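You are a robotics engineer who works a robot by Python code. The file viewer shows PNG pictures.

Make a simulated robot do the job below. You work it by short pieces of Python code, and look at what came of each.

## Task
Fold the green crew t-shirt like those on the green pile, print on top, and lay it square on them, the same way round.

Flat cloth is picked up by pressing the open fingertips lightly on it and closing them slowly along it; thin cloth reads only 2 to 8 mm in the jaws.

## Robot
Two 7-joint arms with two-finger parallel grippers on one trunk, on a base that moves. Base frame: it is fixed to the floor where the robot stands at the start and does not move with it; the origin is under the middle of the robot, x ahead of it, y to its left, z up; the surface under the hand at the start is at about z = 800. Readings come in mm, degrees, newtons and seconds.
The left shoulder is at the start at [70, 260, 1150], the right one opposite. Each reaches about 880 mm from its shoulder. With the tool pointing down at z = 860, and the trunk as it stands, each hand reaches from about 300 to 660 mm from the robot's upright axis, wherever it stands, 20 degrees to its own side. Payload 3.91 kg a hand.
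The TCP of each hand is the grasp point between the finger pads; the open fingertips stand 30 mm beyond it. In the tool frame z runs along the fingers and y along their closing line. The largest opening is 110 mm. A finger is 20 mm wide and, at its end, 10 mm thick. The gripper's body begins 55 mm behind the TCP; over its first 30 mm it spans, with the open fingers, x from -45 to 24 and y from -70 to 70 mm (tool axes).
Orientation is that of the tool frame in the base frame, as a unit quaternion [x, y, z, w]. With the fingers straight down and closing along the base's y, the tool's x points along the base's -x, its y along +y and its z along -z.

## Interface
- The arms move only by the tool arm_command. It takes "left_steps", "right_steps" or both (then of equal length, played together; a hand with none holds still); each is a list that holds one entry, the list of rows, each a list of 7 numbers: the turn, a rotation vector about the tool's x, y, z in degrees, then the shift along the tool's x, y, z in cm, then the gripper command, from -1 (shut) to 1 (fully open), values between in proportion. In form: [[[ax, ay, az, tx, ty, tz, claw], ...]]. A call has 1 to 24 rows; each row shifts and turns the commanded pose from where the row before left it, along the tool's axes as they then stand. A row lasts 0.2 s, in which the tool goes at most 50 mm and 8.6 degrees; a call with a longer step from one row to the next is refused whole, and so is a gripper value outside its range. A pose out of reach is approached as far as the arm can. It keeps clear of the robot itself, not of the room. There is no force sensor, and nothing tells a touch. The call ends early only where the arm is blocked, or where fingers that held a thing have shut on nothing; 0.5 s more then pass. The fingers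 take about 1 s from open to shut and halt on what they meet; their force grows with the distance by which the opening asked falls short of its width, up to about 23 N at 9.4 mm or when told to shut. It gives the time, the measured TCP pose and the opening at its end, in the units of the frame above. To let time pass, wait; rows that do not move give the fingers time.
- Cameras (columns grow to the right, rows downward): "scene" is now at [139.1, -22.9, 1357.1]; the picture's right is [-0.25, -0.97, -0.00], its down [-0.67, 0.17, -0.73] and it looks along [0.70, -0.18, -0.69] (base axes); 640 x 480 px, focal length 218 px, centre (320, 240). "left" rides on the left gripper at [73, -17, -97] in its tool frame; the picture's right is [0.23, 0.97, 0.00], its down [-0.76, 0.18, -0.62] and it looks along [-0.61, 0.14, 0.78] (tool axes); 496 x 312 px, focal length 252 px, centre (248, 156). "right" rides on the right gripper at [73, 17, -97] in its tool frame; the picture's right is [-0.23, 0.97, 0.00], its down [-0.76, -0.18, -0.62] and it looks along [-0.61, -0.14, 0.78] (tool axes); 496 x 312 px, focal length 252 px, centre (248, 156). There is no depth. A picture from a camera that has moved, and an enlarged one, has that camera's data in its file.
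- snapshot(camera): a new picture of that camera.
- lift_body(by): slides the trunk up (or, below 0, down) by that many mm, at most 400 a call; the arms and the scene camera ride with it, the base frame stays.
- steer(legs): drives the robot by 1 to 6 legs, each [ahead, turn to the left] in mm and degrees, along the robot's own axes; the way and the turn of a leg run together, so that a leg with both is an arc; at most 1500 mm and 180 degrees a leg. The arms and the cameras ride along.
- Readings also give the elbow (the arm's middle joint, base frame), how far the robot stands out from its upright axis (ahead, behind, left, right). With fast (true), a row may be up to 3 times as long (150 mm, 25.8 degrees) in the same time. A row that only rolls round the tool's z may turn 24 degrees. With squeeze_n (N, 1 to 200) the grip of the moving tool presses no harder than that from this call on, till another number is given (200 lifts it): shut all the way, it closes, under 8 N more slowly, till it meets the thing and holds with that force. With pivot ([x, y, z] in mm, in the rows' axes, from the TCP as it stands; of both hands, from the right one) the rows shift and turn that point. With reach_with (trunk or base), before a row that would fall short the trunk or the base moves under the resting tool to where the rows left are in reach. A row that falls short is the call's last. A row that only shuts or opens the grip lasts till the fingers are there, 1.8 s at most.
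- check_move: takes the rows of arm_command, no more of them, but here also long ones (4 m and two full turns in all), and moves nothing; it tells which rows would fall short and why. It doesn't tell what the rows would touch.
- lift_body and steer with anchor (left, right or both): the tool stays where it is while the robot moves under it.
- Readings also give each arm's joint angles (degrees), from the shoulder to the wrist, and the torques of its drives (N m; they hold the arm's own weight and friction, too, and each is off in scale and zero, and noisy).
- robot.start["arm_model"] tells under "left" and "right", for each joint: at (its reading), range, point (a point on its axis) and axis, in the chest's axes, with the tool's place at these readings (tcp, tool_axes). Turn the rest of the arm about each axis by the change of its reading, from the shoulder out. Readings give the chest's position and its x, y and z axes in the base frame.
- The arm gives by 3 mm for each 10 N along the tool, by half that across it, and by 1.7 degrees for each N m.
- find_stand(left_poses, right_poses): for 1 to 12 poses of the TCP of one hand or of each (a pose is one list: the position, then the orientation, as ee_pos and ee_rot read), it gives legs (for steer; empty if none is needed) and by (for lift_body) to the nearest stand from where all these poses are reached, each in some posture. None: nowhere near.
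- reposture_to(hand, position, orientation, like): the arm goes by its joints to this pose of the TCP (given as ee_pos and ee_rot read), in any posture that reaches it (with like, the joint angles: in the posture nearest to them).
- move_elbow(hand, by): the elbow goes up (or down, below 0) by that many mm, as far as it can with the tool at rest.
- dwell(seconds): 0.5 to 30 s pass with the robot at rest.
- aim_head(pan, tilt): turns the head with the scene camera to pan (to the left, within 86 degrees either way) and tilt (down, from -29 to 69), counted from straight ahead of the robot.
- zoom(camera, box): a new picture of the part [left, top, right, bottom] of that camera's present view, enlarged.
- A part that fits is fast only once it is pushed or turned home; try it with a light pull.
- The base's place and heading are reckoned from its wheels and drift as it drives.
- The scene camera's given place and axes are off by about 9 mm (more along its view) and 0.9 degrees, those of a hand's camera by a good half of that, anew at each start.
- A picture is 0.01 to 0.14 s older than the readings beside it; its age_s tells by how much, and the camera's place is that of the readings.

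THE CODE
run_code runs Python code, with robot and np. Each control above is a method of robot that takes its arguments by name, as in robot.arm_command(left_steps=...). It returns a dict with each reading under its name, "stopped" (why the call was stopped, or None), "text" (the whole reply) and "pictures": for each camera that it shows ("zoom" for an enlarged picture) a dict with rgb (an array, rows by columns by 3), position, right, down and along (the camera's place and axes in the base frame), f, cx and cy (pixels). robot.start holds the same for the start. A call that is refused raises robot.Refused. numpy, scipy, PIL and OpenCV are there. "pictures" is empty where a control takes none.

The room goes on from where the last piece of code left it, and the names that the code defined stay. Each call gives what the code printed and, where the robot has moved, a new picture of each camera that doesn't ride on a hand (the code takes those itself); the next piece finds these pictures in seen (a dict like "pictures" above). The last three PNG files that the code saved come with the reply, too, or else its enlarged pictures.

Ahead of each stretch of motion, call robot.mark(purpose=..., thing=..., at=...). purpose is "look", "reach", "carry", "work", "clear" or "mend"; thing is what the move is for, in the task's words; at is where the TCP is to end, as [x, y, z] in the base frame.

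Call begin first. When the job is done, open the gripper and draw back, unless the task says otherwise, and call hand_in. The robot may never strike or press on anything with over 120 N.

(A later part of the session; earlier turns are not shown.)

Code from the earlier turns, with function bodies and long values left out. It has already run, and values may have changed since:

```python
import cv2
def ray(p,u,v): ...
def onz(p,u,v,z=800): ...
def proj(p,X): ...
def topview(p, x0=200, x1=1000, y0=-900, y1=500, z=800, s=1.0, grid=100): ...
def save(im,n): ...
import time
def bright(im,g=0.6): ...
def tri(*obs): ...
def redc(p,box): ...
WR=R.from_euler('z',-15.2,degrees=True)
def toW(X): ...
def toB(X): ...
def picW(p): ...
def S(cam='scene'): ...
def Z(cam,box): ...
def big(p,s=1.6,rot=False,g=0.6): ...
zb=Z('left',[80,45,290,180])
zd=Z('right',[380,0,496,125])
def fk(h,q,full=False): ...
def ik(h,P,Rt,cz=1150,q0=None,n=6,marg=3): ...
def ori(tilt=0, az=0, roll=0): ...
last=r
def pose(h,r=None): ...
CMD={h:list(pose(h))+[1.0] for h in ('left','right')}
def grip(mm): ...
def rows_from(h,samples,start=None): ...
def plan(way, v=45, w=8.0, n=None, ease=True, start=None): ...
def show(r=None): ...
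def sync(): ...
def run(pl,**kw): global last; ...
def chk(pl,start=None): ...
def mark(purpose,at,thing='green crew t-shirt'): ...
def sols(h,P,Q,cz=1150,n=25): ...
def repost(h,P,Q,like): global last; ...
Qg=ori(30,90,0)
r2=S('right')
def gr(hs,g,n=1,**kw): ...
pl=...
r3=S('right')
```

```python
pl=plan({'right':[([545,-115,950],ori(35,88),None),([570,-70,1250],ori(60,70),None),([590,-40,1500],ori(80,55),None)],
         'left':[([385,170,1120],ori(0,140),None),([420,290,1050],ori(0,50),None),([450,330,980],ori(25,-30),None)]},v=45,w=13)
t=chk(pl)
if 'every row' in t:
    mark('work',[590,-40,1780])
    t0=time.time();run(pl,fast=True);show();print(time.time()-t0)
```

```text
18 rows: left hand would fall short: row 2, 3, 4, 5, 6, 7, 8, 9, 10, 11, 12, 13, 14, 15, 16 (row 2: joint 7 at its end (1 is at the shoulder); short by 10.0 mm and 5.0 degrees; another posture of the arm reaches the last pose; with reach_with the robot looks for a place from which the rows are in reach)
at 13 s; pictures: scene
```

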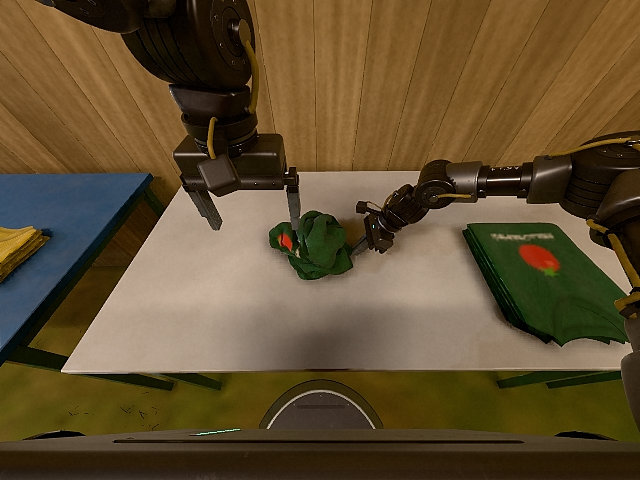

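```python
pl=plan({'right':[([545,-115,950],ori(35,88),None),([570,-70,1250],ori(60,70),None),([590,-40,1500],ori(80,55),None)],
         'left':[([385,170,1120],ori(0,205),None),([420,270,1050],ori(5,255),None),([450,300,980],ori(35,-65),None)]},v=45,w=8.3)
t=chk(pl)
if 'every row' in t:
    mark('work',[590,-40,1780])
    t0=time.time();run(pl);show();print(time.time()-t0)
```

```text
17 rows: every row is in reach
left [450.  299.8 980.3] z [ 0.24 -0.52 -0.82] y [-0.91 -0.42 -0.  ] gap 110.0 err [ 0.  -0.2  0.3] 0.1 q [120, 70, -117, 128, -49, 12, -92]
right [ 590.6  -40.7 1499.8] z [ 0.56  0.81 -0.18] y [ 0.82 -0.57 -0.  ] gap 4.5 err [ 0.6 -0.7 -0.2] 0.4 q [134, 26, -84, 77, -40, 17, -60]
t 16.8 chest [   0.   -0. 1150.] stopped None
71.28009557723999
at 17 s; pictures: scene
```

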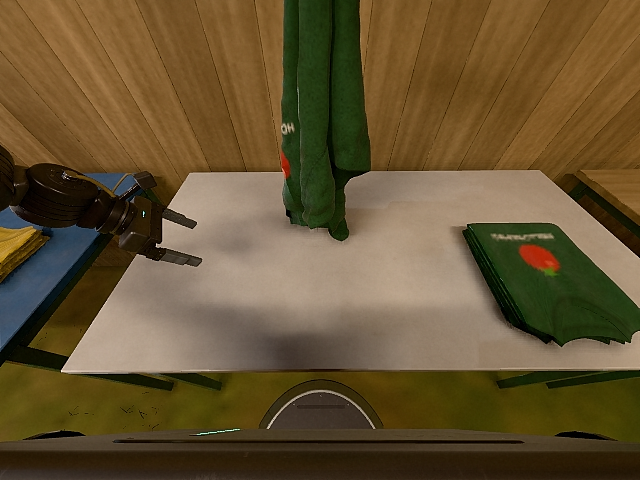

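```python
def lift(by,**kw):
    global last
    last=robot.lift_body(by=by,**kw);sync();show()
def head(pan,tilt):
    global last
    last=robot.aim_head(pan=pan,tilt=tilt)
lift(200);head(0,28)
s2=S()
save(big(s2,1.6),'a.png')
```

```text
left [ 450.4  300.9 1179.1] z [ 0.24 -0.52 -0.82] y [-0.91 -0.42 -0.  ] gap 110.0 err [0. 0. 0.] 0.0 q [120, 70, -118, 128, -49, 12, -93]
right [ 591.7  -40.4 1698.6] z [ 0.56  0.81 -0.17] y [ 0.82 -0.57 -0.  ] gap 4.5 err [0. 0. 0.] 0.0 q [135, 27, -85, 77, -38, 16, -60]
t 23.6 chest [1.00e+00 0.00e+00 1.35e+03] stopped None
at 25 s; pictures: scene, a.png
```

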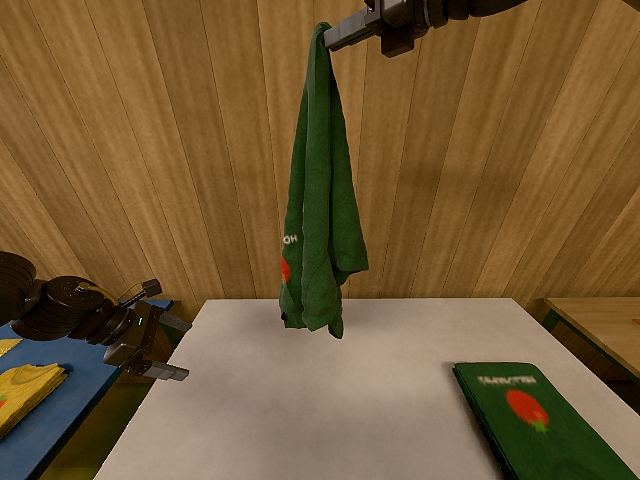

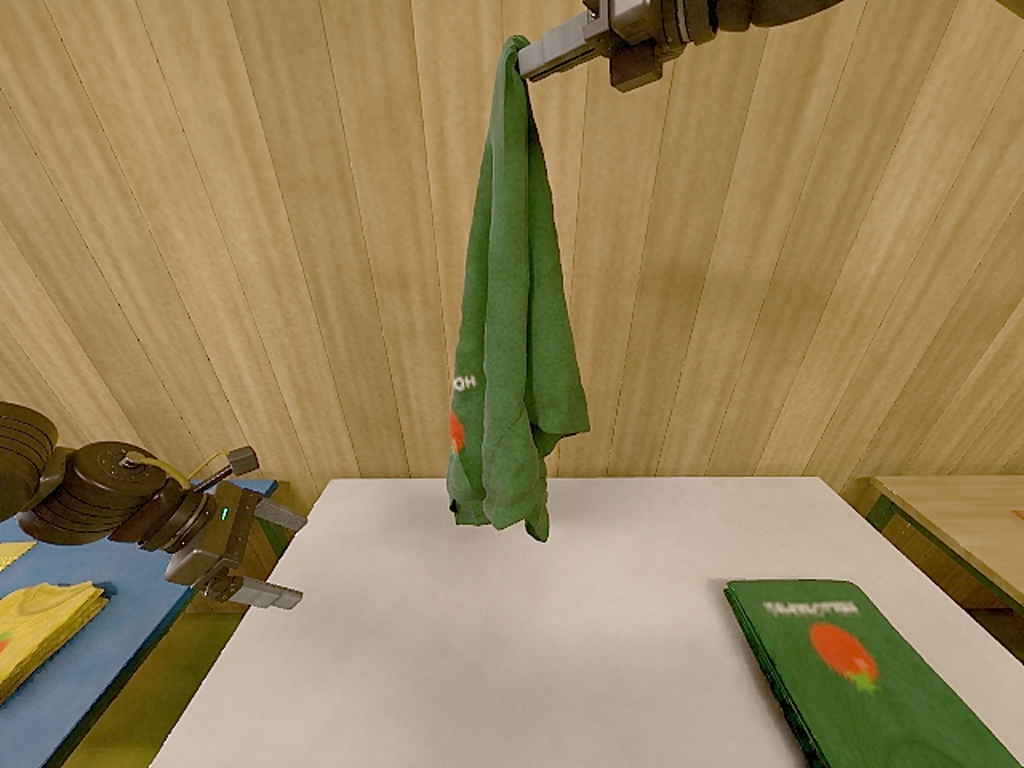

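```python
za=Z('scene',[250,215,410,345]);zb=Z('scene',[250,10,410,130]);zc=Z('scene',[250,110,410,230])
save(big(za,1.6,g=0.5),'a.png');save(np.hstack([big(zb,1,g=.5),big(zc,1,g=.5)]),'b.png')
l2=S('left');save(big(l2,2),'c.png')
```

```text
at 25 s; pictures: a.png, b.png, c.png
```

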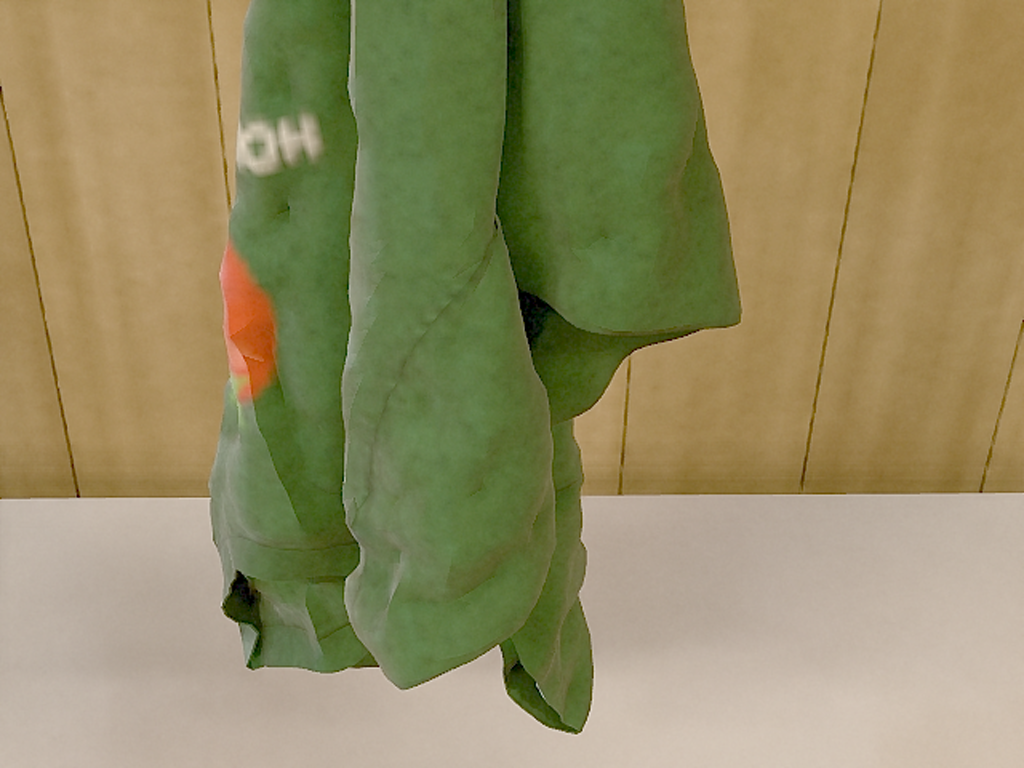

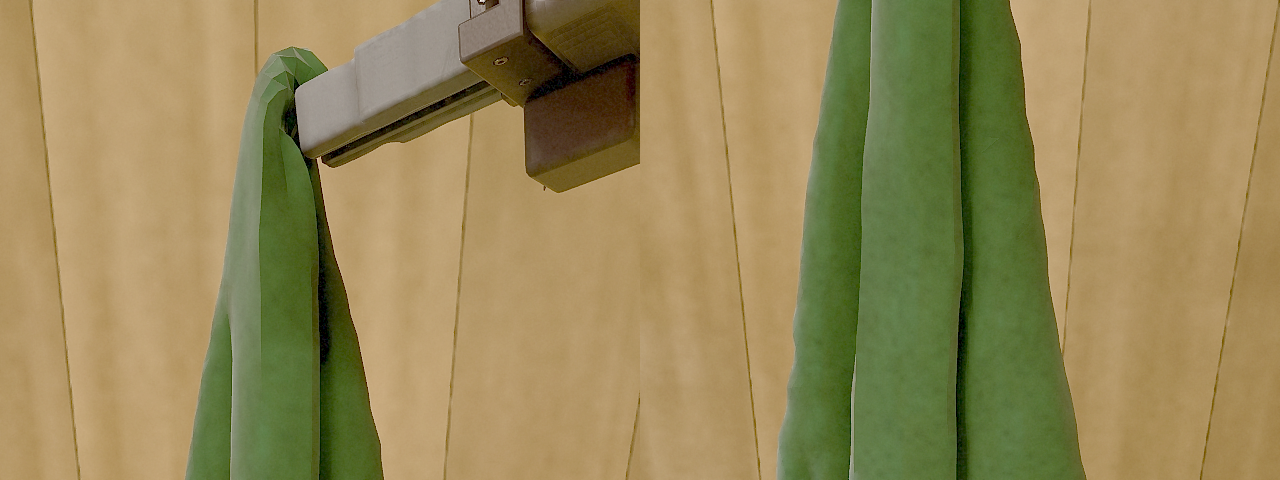

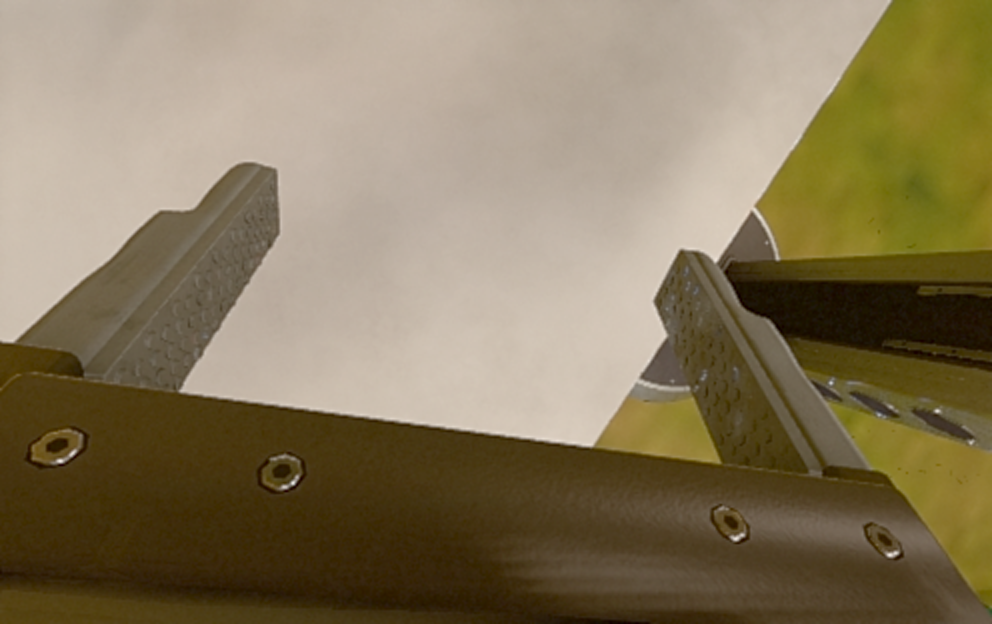

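```python
def onx(p,u,v,x):
    o,d=ray(p,u,v); return o+d*(x-o[0])/d[0]
for a in [(740,322),(580,730),(400,688),(497,220),(250,668)]: print(a,onx(za,a[0]/1.6,a[1]/1.6,605).round())
for P,t,az in (([600,-150,1700],65,-45),([600,-200,1690],60,-60),([560,-150,1680],45,-80),([620,-200,1700],75,-40),([520,-150,1670],30,-90)):
    print(P,t,az);chk(plan({'right':[(P,ori(t,az),None)]}))
```

```text
(740, 322) [ 605. -124. 1257.]
(580, 730) [605. -68. 995.]
(400, 688) [ 605.   26. 1027.]
(497, 220) [ 605.  -19. 1308.]
(250, 668) [ 605.  102. 1042.]
[600, -150, 1700] 65 -45
14 rows: right hand would fall short: row 13, 14 (row 13: the arm would meet the robot's body; short by 8.0 mm and 8.0 degrees; another posture of the arm reaches the last pose; with reach_with the robot looks for a place from which the rows are in reach)
[600, -200, 1690] 60 -60
16 rows: right hand would fall short: row 13, 14, 15, 16 (row 13: joint 3, 5 at its end (1 is at the shoulder); short by 4.0 mm and 3.0 degrees; the last pose is in reach with the trunk moved by -50.0 mm; with reach_with the robot looks for a place from which the rows are in reach)
[560, -150, 1680] 45 -80
19 rows: right hand would fall short: row 13, 14, 15, 16, 17, 18, 19 (row 13: joint 5 at its end (1 is at the shoulder); short by 6.0 mm and 7.0 degrees; no clear posture reaches the last pose from here; with reach_with the robot looks for a place from which the rows are in reach)
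[620, -200, 1700] 75 -40
13 rows: every row is in reach
[520, -150, 1670] 30 -90
20 rows: right hand would fall short: row 13, 14, 15, 16, 17, 18, 19, 20 (row 13: joint 3, 5 at its end (1 is at the shoulder); short by 4.0 mm and 4.0 degrees; no clear posture reaches the last pose from here; with reach_with the robot looks for a place from which the rows are in reach)
at 25 s; pictures: scene
```

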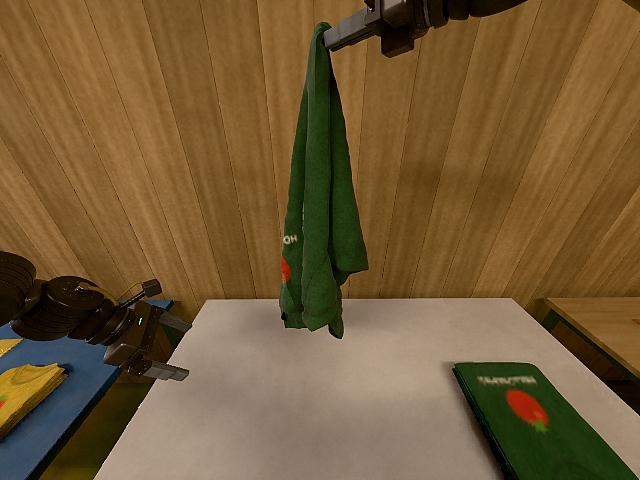

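```python
for P,t,az in (([700,-180,1650],78,-50),([700,-220,1640],80,-58),([680,-200,1630],70,-52),([700,-250,1640],85,-62)):
    print(P,t,az);chk(plan({'right':[(P,ori(t,az),None)]}))
chk(plan({'left':[([470,20,1290],ori(90,-50),None),([590,-150,1210],ori(90,-35),None)]}))
```

```text
[700, -180, 1650] 78 -50
15 rows: right hand would fall short: row 14, 15 (row 14: the arm would meet the robot's body; short by 13.0 mm and 8.0 degrees; another posture of the arm reaches the last pose; with reach_with the robot looks for a place from which the rows are in reach)
[700, -220, 1640] 80 -58
16 rows: right hand would fall short: row 14, 15, 16 (row 14: the arm would meet the robot's body; short by 6.0 mm and 3.0 degrees; another posture of the arm reaches the last pose; with reach_with the robot looks for a place from which the rows are in reach)
[680, -200, 1630] 70 -52
15 rows: right hand would fall short: row 14, 15 (row 14: joint 5 at its end (1 is at the shoulder); short by 14.0 mm and 8.0 degrees; another posture of the arm reaches the last pose; with reach_with the robot looks for a place from which the rows are in reach)
[700, -250, 1640] 85 -62
16 rows: right hand would fall short: row 15, 16 (row 15: joint 3, 5 at its end (1 is at the shoulder); short by 15.0 mm and 8.0 degrees; another posture of the arm reaches the last pose; with reach_with the robot looks for a place from which the rows are in reach)
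14 rows: every row is in reach
at 25 s; pictures: scene
```

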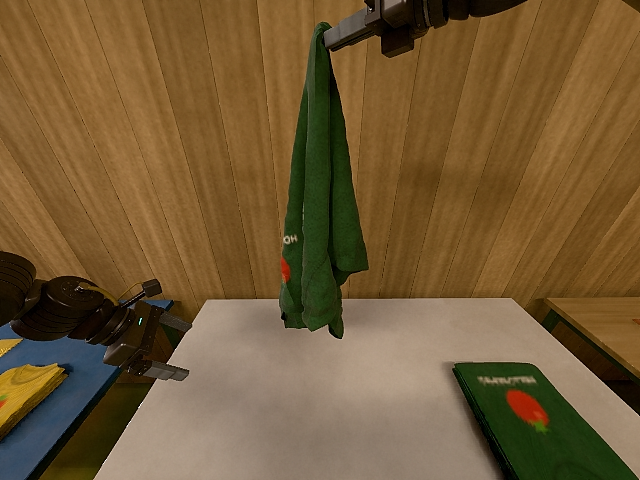

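```python
pl=plan({'right':[([680,-170,1670],ori(80,-38),None)],'left':[([440,60,1290],ori(90,-45),None)]},w=6.5)
t=chk(pl)
if 'every row' in t:
    mark('reach',[590,-180,1230])
    run(pl);last=robot.dwell(seconds=1.0);show()
    s3=S();l3=S('left');za=Z('scene',[300,180,460,340])
    save(big(za,1.5,g=.5),'a.png');save(big(l3,2,g=.5),'b.png')
```

```text
16 rows: left hand would fall short: row 9, 10, 11, 12, 13, 14, 15, 16 (row 9: joint 4 at its end (1 is at the shoulder); short by 10.0 mm and 2.0 degrees; the last pose is in reach with the trunk moved by -200.0 mm; with reach_with the robot looks for a place from which the rows are in reach)
at 25 s; pictures: scene
```

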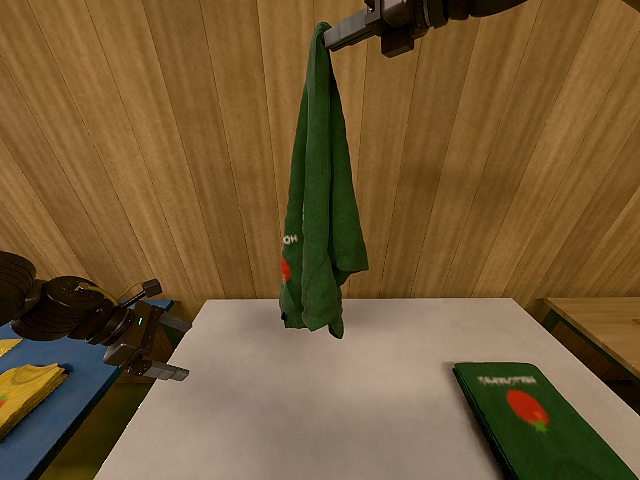

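```python
pl=plan({'right':[([680,-170,1670],ori(80,-38),None)],'left':[([480,10,1270],ori(90,-48),None)]},w=6.5)
t=chk(pl)
if 'every row' in t:
    mark('reach',[590,-180,1230])
    run(pl);last=robot.dwell(seconds=1.0);show()
    s3=S();l3=S('left');za=Z('scene',[300,180,460,340])
    save(big(za,1.5,g=.5),'a.png');save(big(l3,2,g=.5),'b.png')
```

```text
16 rows: every row is in reach
left [ 480.2    9.9 1271.2] z [ 0.67 -0.74  0.  ] y [-0.74 -0.67  0.  ] gap 110.0 err [ 0.2 -0.1  1.2] 0.3 q [70, 35, -93, 138, 25, -50, -124]
right [ 679.1 -170.1 1671.1] z [ 0.78 -0.61 -0.17] y [-0.62 -0.79 -0.  ] gap 4.3 err [-0.9 -0.1  1.1] 0.1 q [142, -14, -129, 34, -84, -9, -22]
t 29.8 chest [   0.    0. 1350.] stopped None
at 30 s; pictures: scene, a.png, b.png
```

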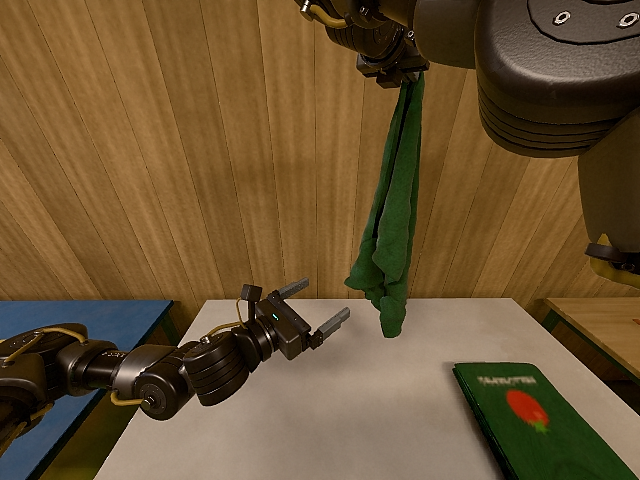

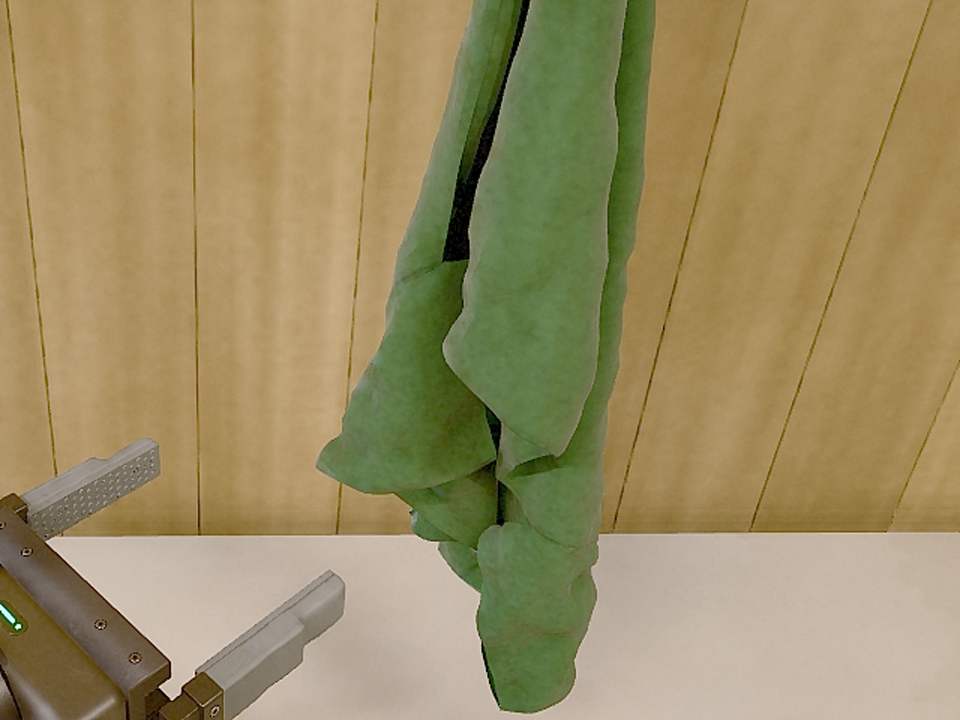

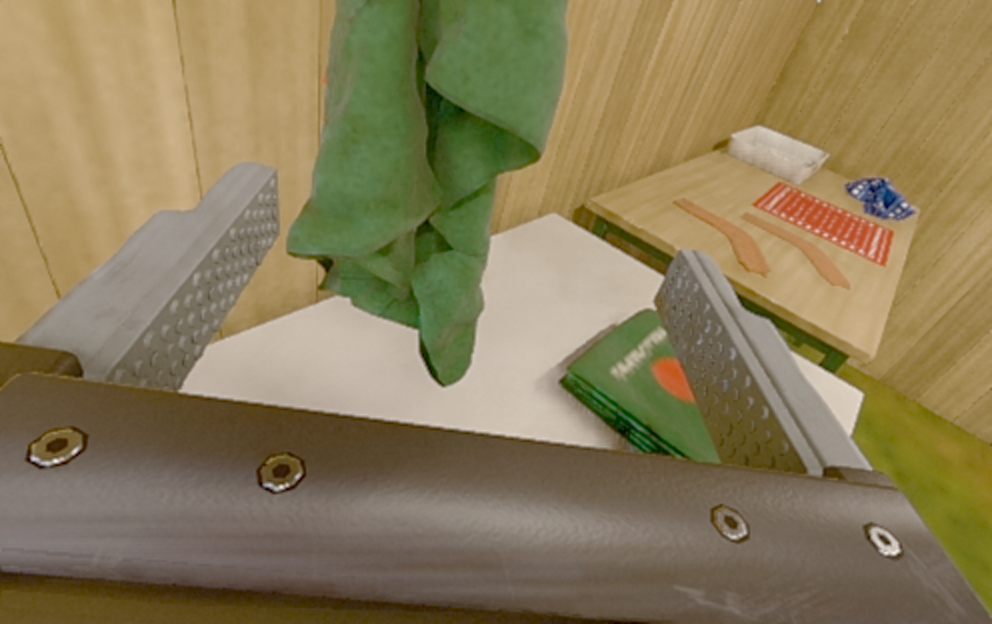

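```python
zb=Z('scene',[345,215,425,295]);zc=Z('scene',[360,70,440,200]);zd=Z('left',[170,0,320,110])
save(big(zb,1.7,g=.45),'a.png');save(big(zc,1.7,g=.45),'b.png');save(big(zd,2.2,g=.45),'c.png')
```

```text
at 32 s; pictures: a.png, b.png, c.png
```

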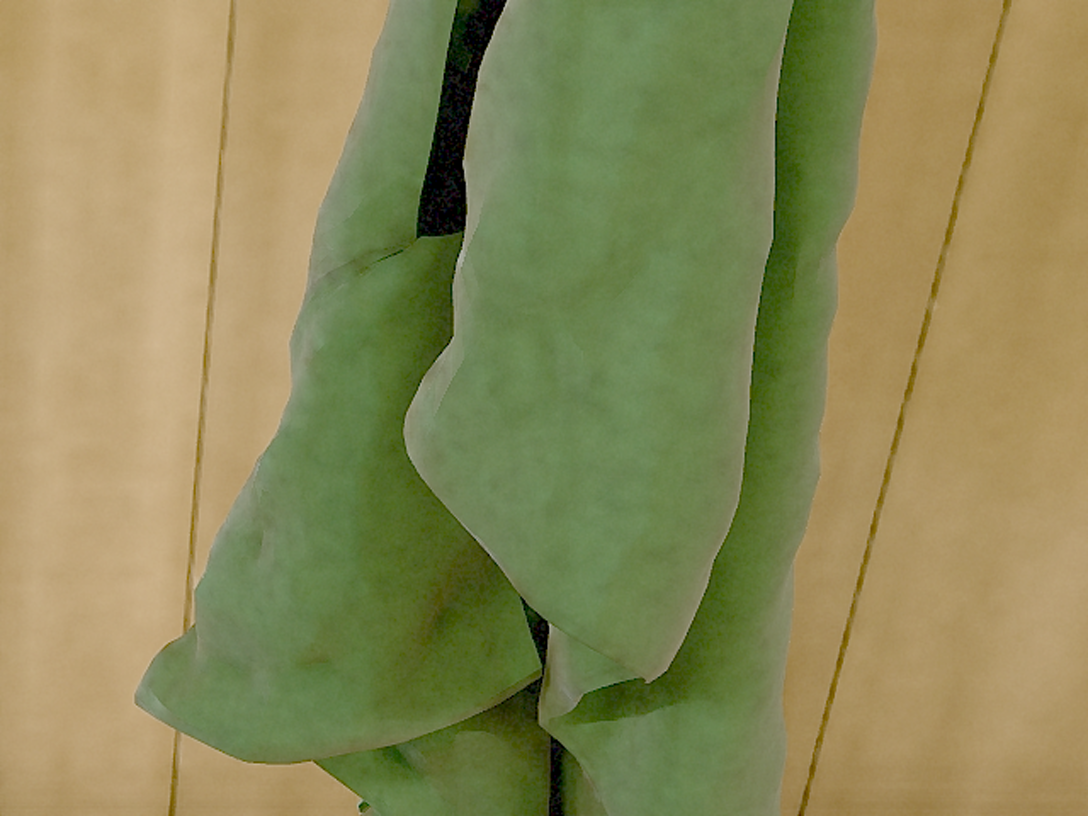

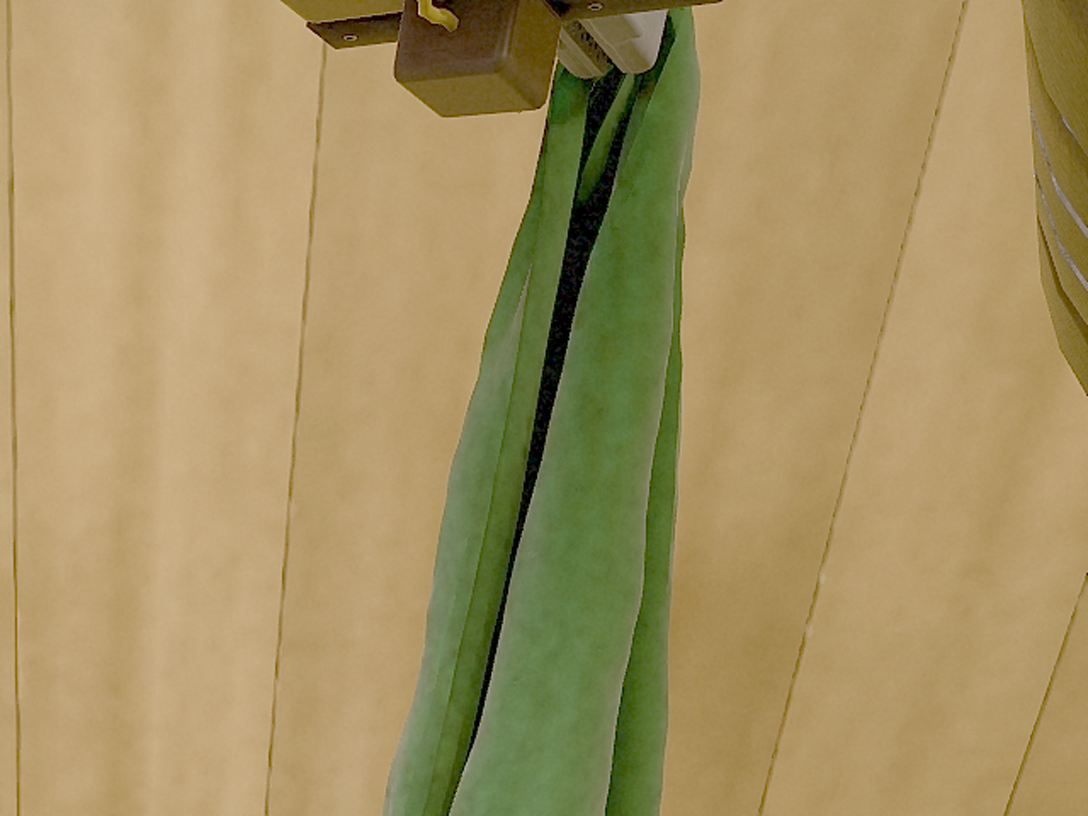

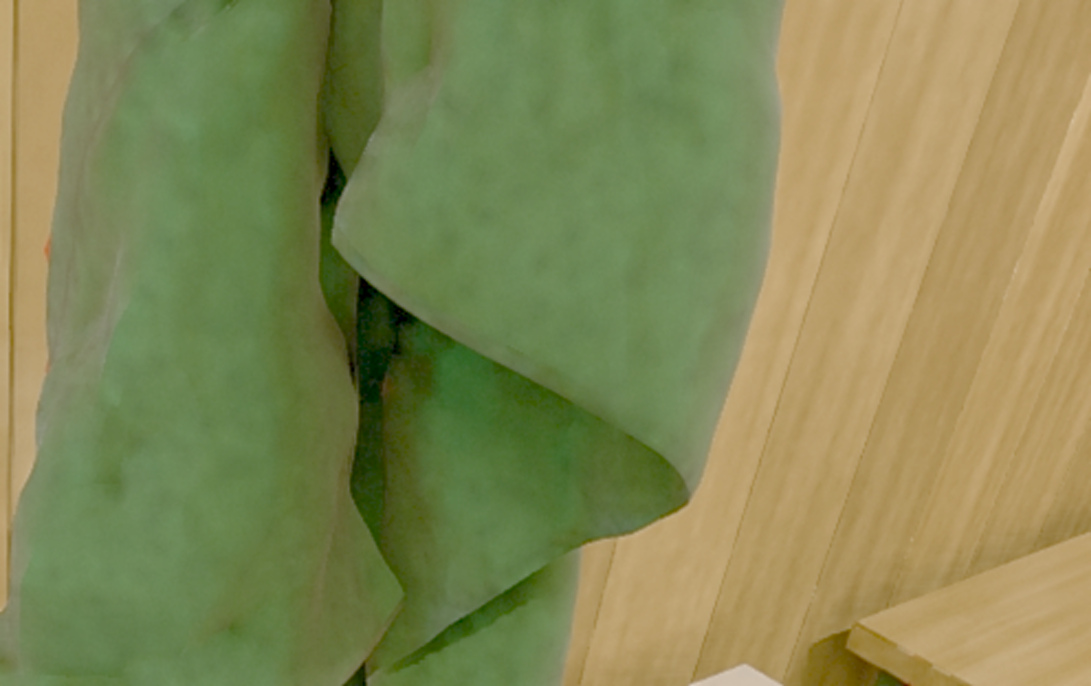

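```python
G=np.array(CMD['right'][0])+CMD['right'][1].apply([0,0,35])
print(G)
for n,a,b in (('A',(405,440),(333,240)),('B',(650,680),(690,500)),('C',(540,720),(365,680)),('cuff',(540,672),(402,595))):
    X,e=tri((zb,a[0]/1.7,a[1]/1.7),(zd,b[0]/2.2,b[1]/2.2));print(n,X,e,np.linalg.norm(X-G).round())
for n,a,b in (('sleeve',(317,466),(287,250)),('low',(510,712),(445,386)),('pit',(443,262),None)):
    if b: X,e=tri((za,a[0]/1.5,a[1]/1.5),(l3,b[0]/2,b[1]/2));print(n,X,e,np.linalg.norm(X-G).round())
    else: X=onx(za,a[0]/1.5,a[1]/1.5,690);print(n,X,np.linalg.norm(X-G))
r4=S('right');save(big(r4,2,g=.5),'a.png')
ze=Z('right',[150,60,340,200]);save(big(ze,2,g=.45),'b.png')
zf=Z('scene',[345,160,425,240]);save(big(zf,1.7,g=.35),'c.png')
```

```text
[ 707.16136849 -191.22078679 1663.92231378]
A [ 678.4 -146.3 1248.7] [4.0, 4.0] 419.0
B [ 613.7 -201.6 1214.6] [2.6, 2.6] 459.0
C [ 716.  -214.5 1112.4] [0.1, 0.1] 552.0
cuff [ 696.5 -203.8 1150.1] [1.9, 1.9] 514.0
sleeve [ 736.8  -82.  1104.5] [0.3, 0.3] 571.0
low [ 672.9 -238.6  906.2] [2.0, 2.0] 760.0
pit [ 690.         -145.18186454 1302.58049712] 364.66697601721177
at 32 s; pictures: a.png, b.png, c.png
```

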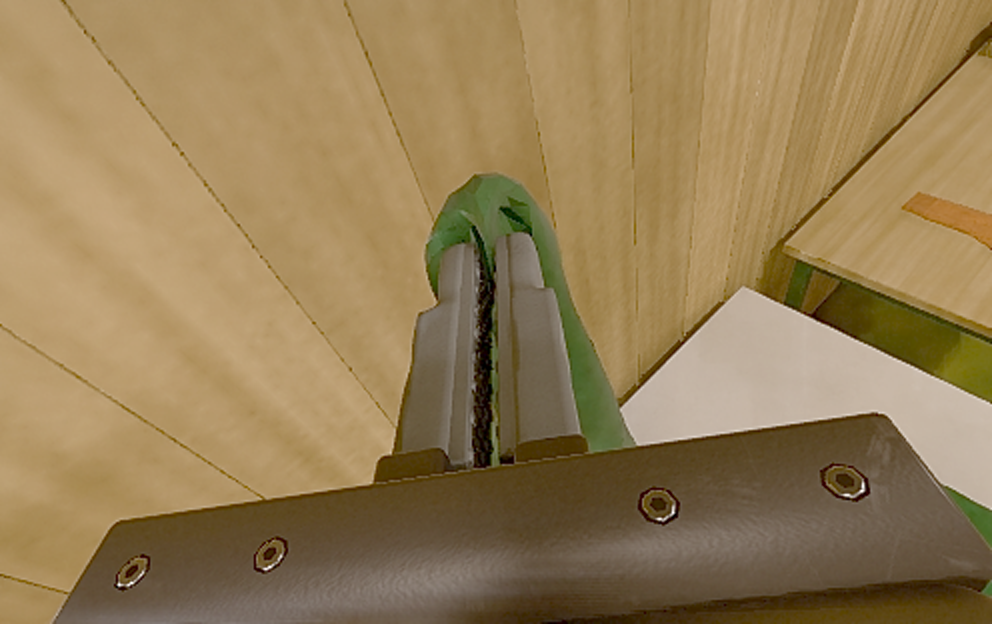

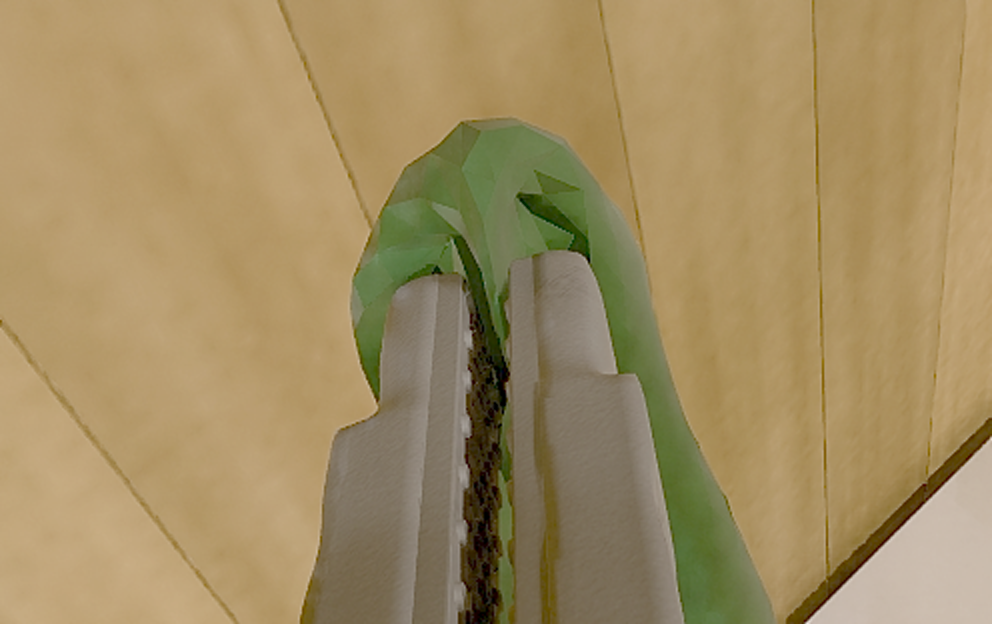

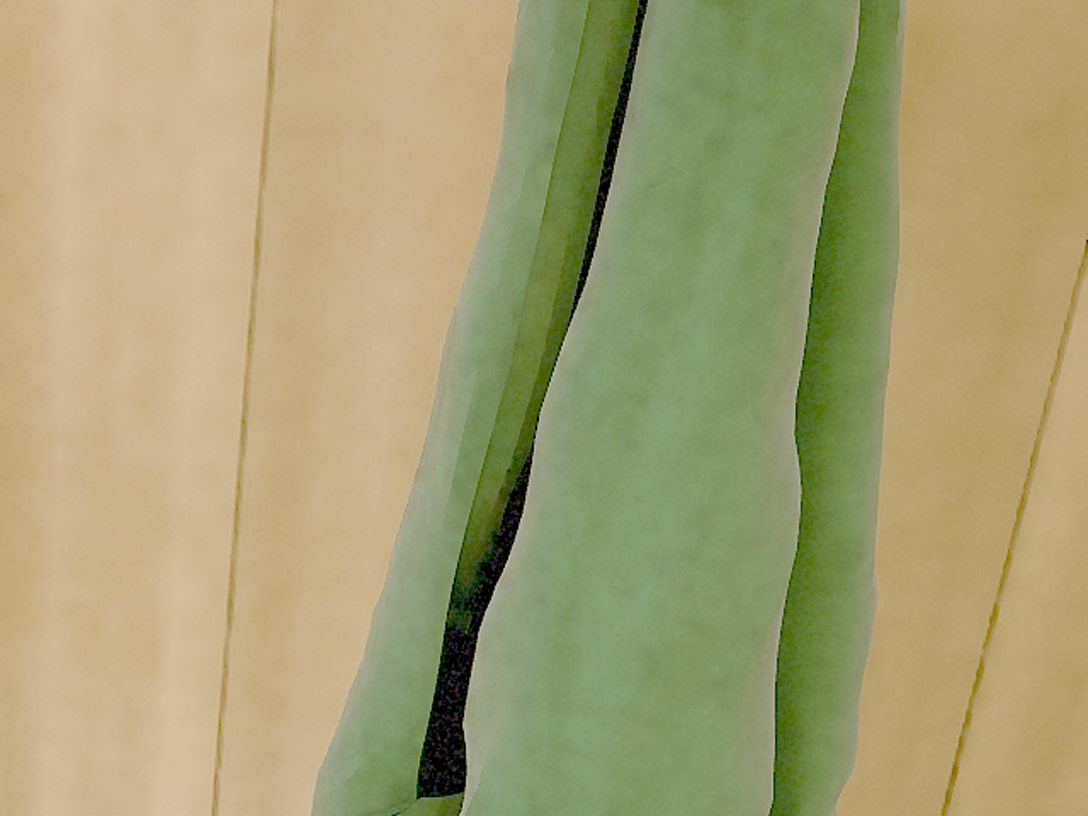

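```python
def epi(pa,u,v,pb,xs):
    return [(x,onx(pa,u,v,x).round().tolist(),proj(pb,onx(pa,u,v,x)).round(1).tolist()) for x in xs]
for n,a in (('seam',(385,256)),('A',(405,440)),('Aup',(452,340)),('Aup2',(460,240))):
    print(n)
    for x,X,uv in epi(zb,a[0]/1.7,a[1]/1.7,zd,range(650,770,20)): print('  ',X,(np.array(uv)*2.2).round())
```

```text
seam
   [650.0, -129.0, 1318.0] [ 439. -110.]
   [670.0, -134.0, 1307.0] [371. -65.]
   [690.0, -139.0, 1297.0] [312. -26.]
   [710.0, -145.0, 1286.0] [259.   9.]
   [730.0, -150.0, 1275.0] [212.  40.]
   [750.0, -155.0, 1265.0] [170.  68.]
A
   [650.0, -140.0, 1263.0] [428. 239.]
   [670.0, -146.0, 1250.0] [369. 270.]
   [690.0, -151.0, 1237.0] [318. 296.]
   [710.0, -157.0, 1224.0] [272. 320.]
   [730.0, -163.0, 1211.0] [231. 341.]
   [750.0, -168.0, 1198.0] [193. 361.]
Aup
   [650.0, -149.0, 1293.0] [492.  63.]
   [670.0, -155.0, 1282.0] [429.  99.]
   [690.0, -161.0, 1270.0] [374. 131.]
   [710.0, -167.0, 1258.0] [325. 159.]
   [730.0, -173.0, 1247.0] [281. 184.]
   [750.0, -179.0, 1235.0] [242. 207.]
Aup2
   [650.0, -147.0, 1323.0] [ 521. -128.]
   [670.0, -153.0, 1312.0] [453. -84.]
   [690.0, -159.0, 1302.0] [393. -46.]
   [710.0, -165.0, 1291.0] [341. -11.]
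   [730.0, -171.0, 1281.0] [294.  19.]
   [750.0, -177.0, 1270.0] [252.  46.]
at 32 s; pictures: none, as the robot has not moved
```

```python
pl=plan({'left':[([590,0,1265],ori(90,-65),grip(80)),([655,-65,1261],ori(90,-80),grip(56))]},v=40,w=7)
t=chk(pl)
if 'every row' in t:
    mark('reach',[670,-142,1260])
    run(pl);show()
    l4=S('left');zb2=Z('scene',[325,215,425,290])
    save(big(zb2,1.5,g=.45),'a.png');save(big(l4,2.2,g=.45),'b.png')
    print(proj(l4,[[680,-148,1243],[712,-150,1285],[614,-202,1215],[675,-172,1260]])*2.2)
```

```text
7 rows: every row is in reach
left [ 655.1  -64.1 1262.8] z [ 0.18 -0.98  0.  ] y [-0.98 -0.18 -0.  ] gap 55.9 err [0.1 0.9 1.8] 0.2 q [83, 21, -95, 78, 7, 23, -95]
right [ 678.4 -169.2 1671.5] z [ 0.78 -0.61 -0.17] y [-0.61 -0.79 -0.  ] gap 4.3 err [-1.6  0.8  1.5] 0.2 q [142, -14, -129, 34, -84, -9, -22]
t 34.0 chest [-0.000e+00  1.000e+00  1.351e+03] stopped None
[[507.02279442 225.78499826]
 [437.05346417  77.67407507]
 [656.26280804 271.55824958]
 [542.43652497 163.48811544]]
at 34 s; pictures: scene, a.png, b.png
```

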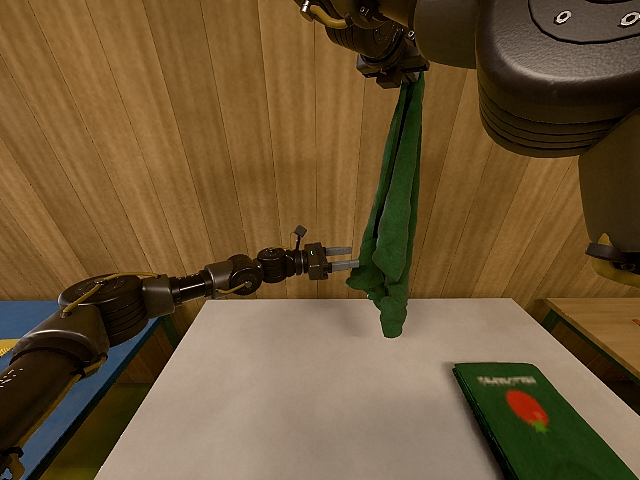

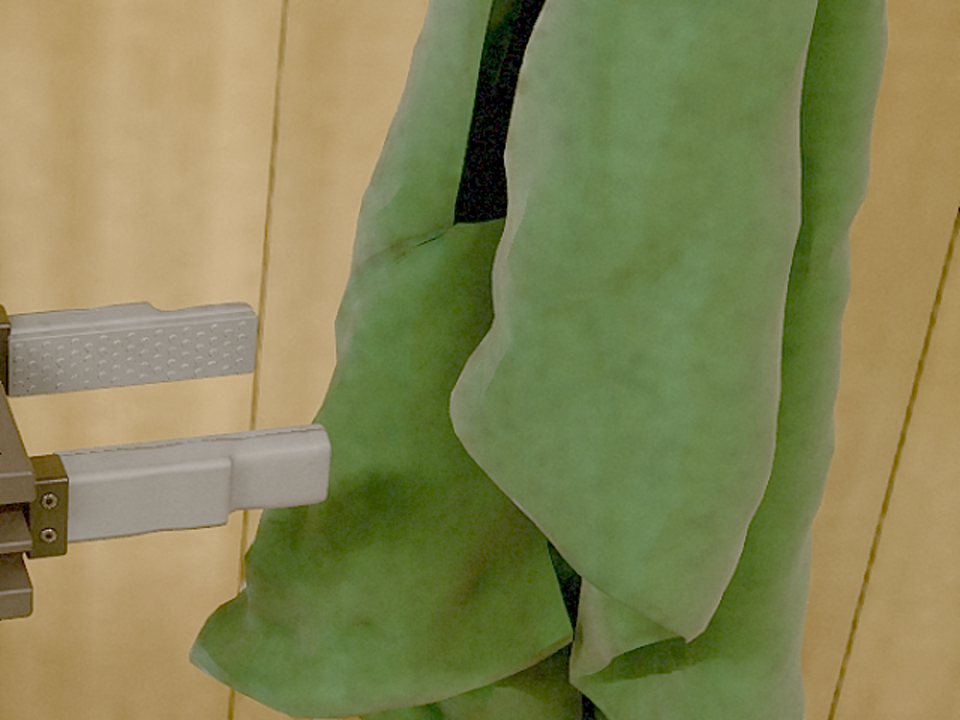

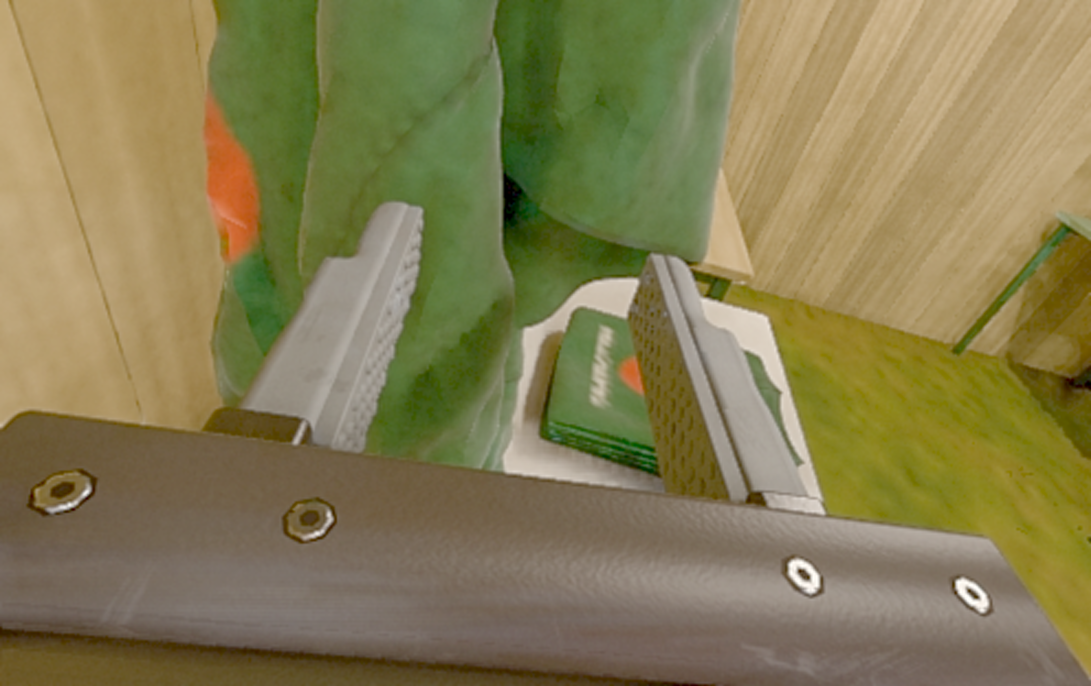

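```python
l4=S('left');zb2=Z('scene',[325,215,425,290]);zl=Z('left',[190,0,350,130])
im=big(zl,2.2,g=.4);k=2.2
for n,a,col in (('pit',(456,223),(255,0,0)),('A',(452,412),(255,255,0)),('A2',(500,487),(0,255,255)),('B',(690,640),(255,0,255)),('Aup',(495,315),(255,255,255))):
    for x in range(600,780,10):
        X=onx(zb2,a[0]/1.5,a[1]/1.5,x);uv=proj(zl,X)*k
        cv2.circle(im,tuple(int(t) for t in uv),2,col,-1)
        if x%20==0: cv2.putText(im,str(x),(int(uv[0])-10,int(uv[1])-5),0,0.35,col,1)
save(im,'a.png');save(big(zb2,1.5,g=.45),'b.png')
```

```text
at 36 s; pictures: a.png, b.png
```

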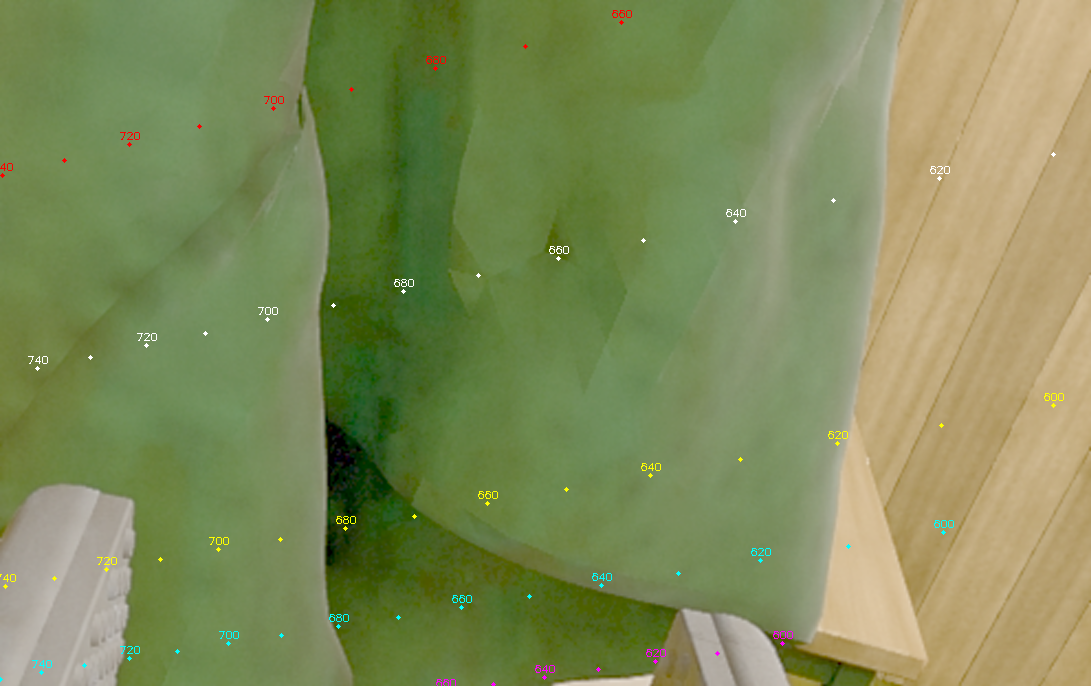

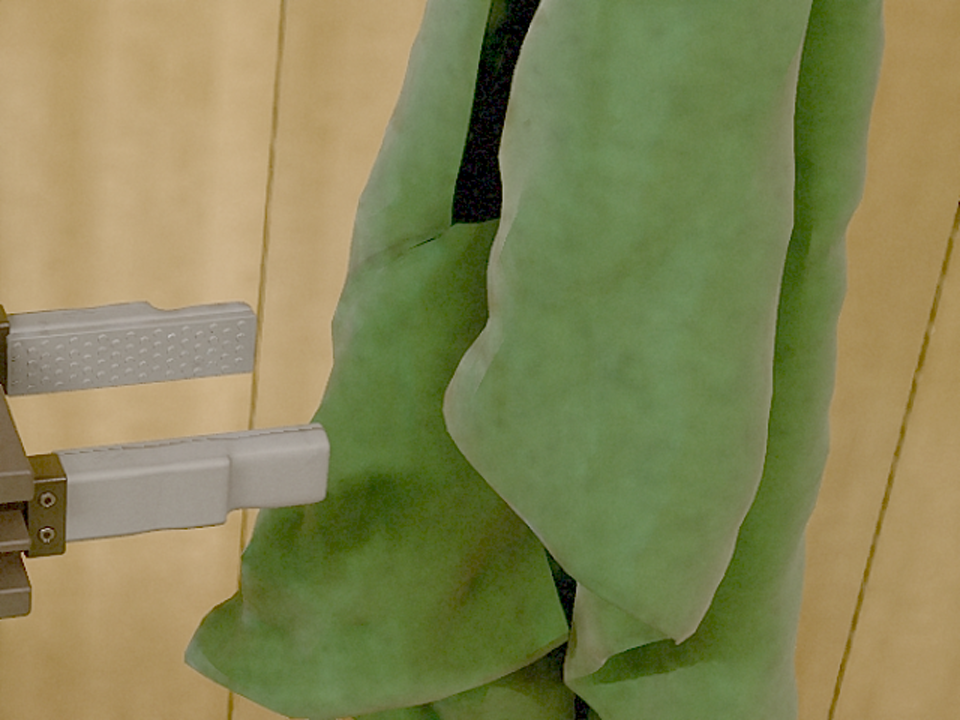

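```python
pl=plan({'left':[([655,-100,1257],ori(90,-86),grip(56)),([655,-139,1256],ori(90,-87),grip(56))]},v=25,w=7)
run(pl);show()
l5=S('left');zb2=Z('scene',[325,215,425,290])
save(big(zb2,1.5,g=.45),'a.png');save(big(l5,2.2,g=.45),'b.png')
```

```text
left [ 655.3 -138.8 1257. ] z [ 0.05 -1.    0.  ] y [-1.   -0.05  0.  ] gap 55.8 err [0.3 0.2 1. ] 0.2 q [82, 9, -95, 63, 6, 32, -95]
right [ 678.8 -170.2 1671.2] z [ 0.78 -0.6  -0.17] y [-0.61 -0.79 -0.  ] gap 4.3 err [-1.2 -0.2  1.2] 0.2 q [142, -14, -129, 34, -84, -9, -22]
t 37.1 chest [   0.   -0. 1351.] stopped None
at 37 s; pictures: scene, a.png, b.png
```

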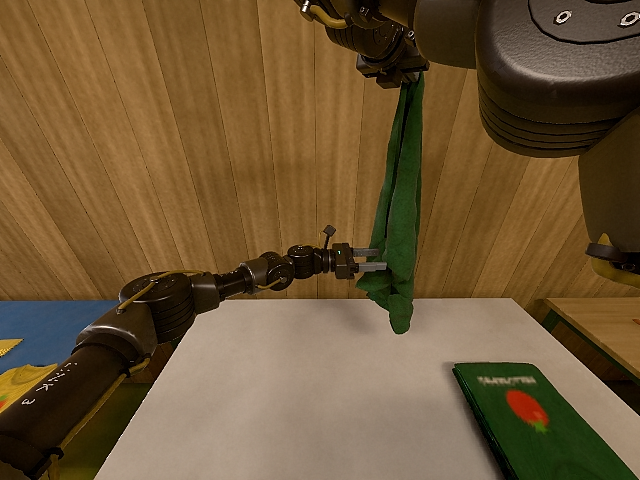

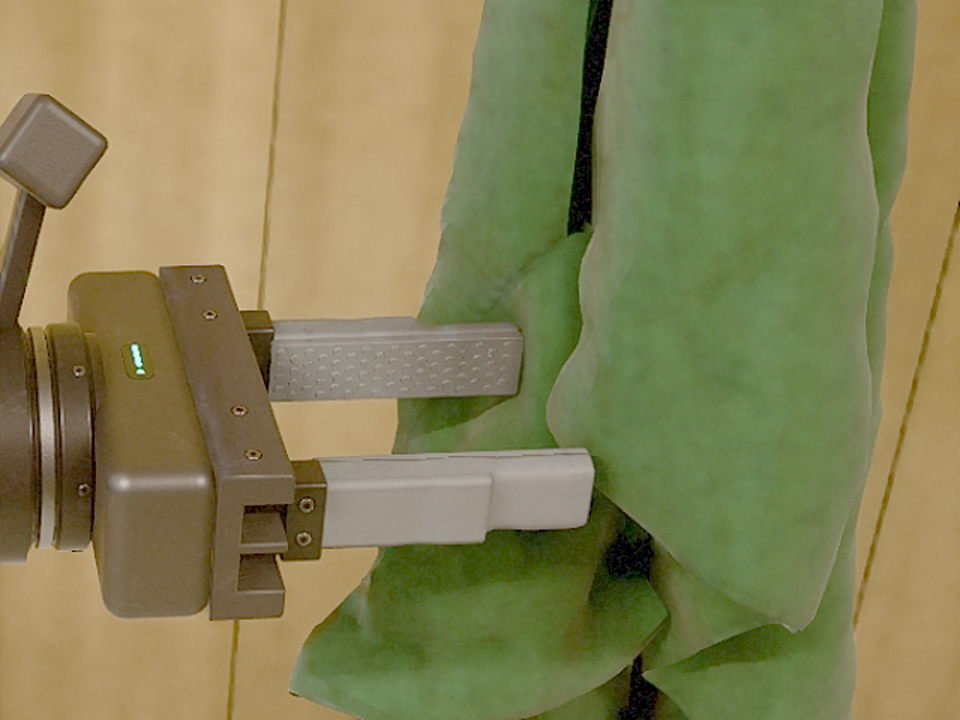

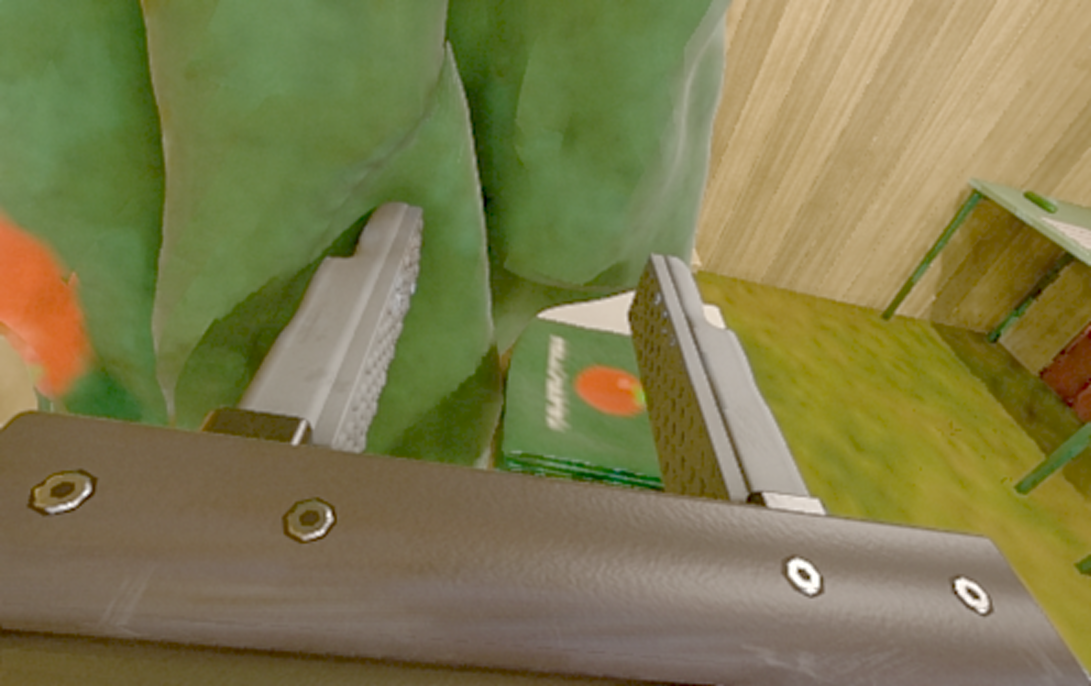

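```python
l5=S('left');zb2=Z('scene',[345,215,445,290]);zl=Z('left',[170,0,350,160])
save(big(zb2,1.5,g=.45),'a.png');save(big(zl,2.2,g=.4),'b.png')
```

```text
at 40 s; pictures: a.png, b.png
```

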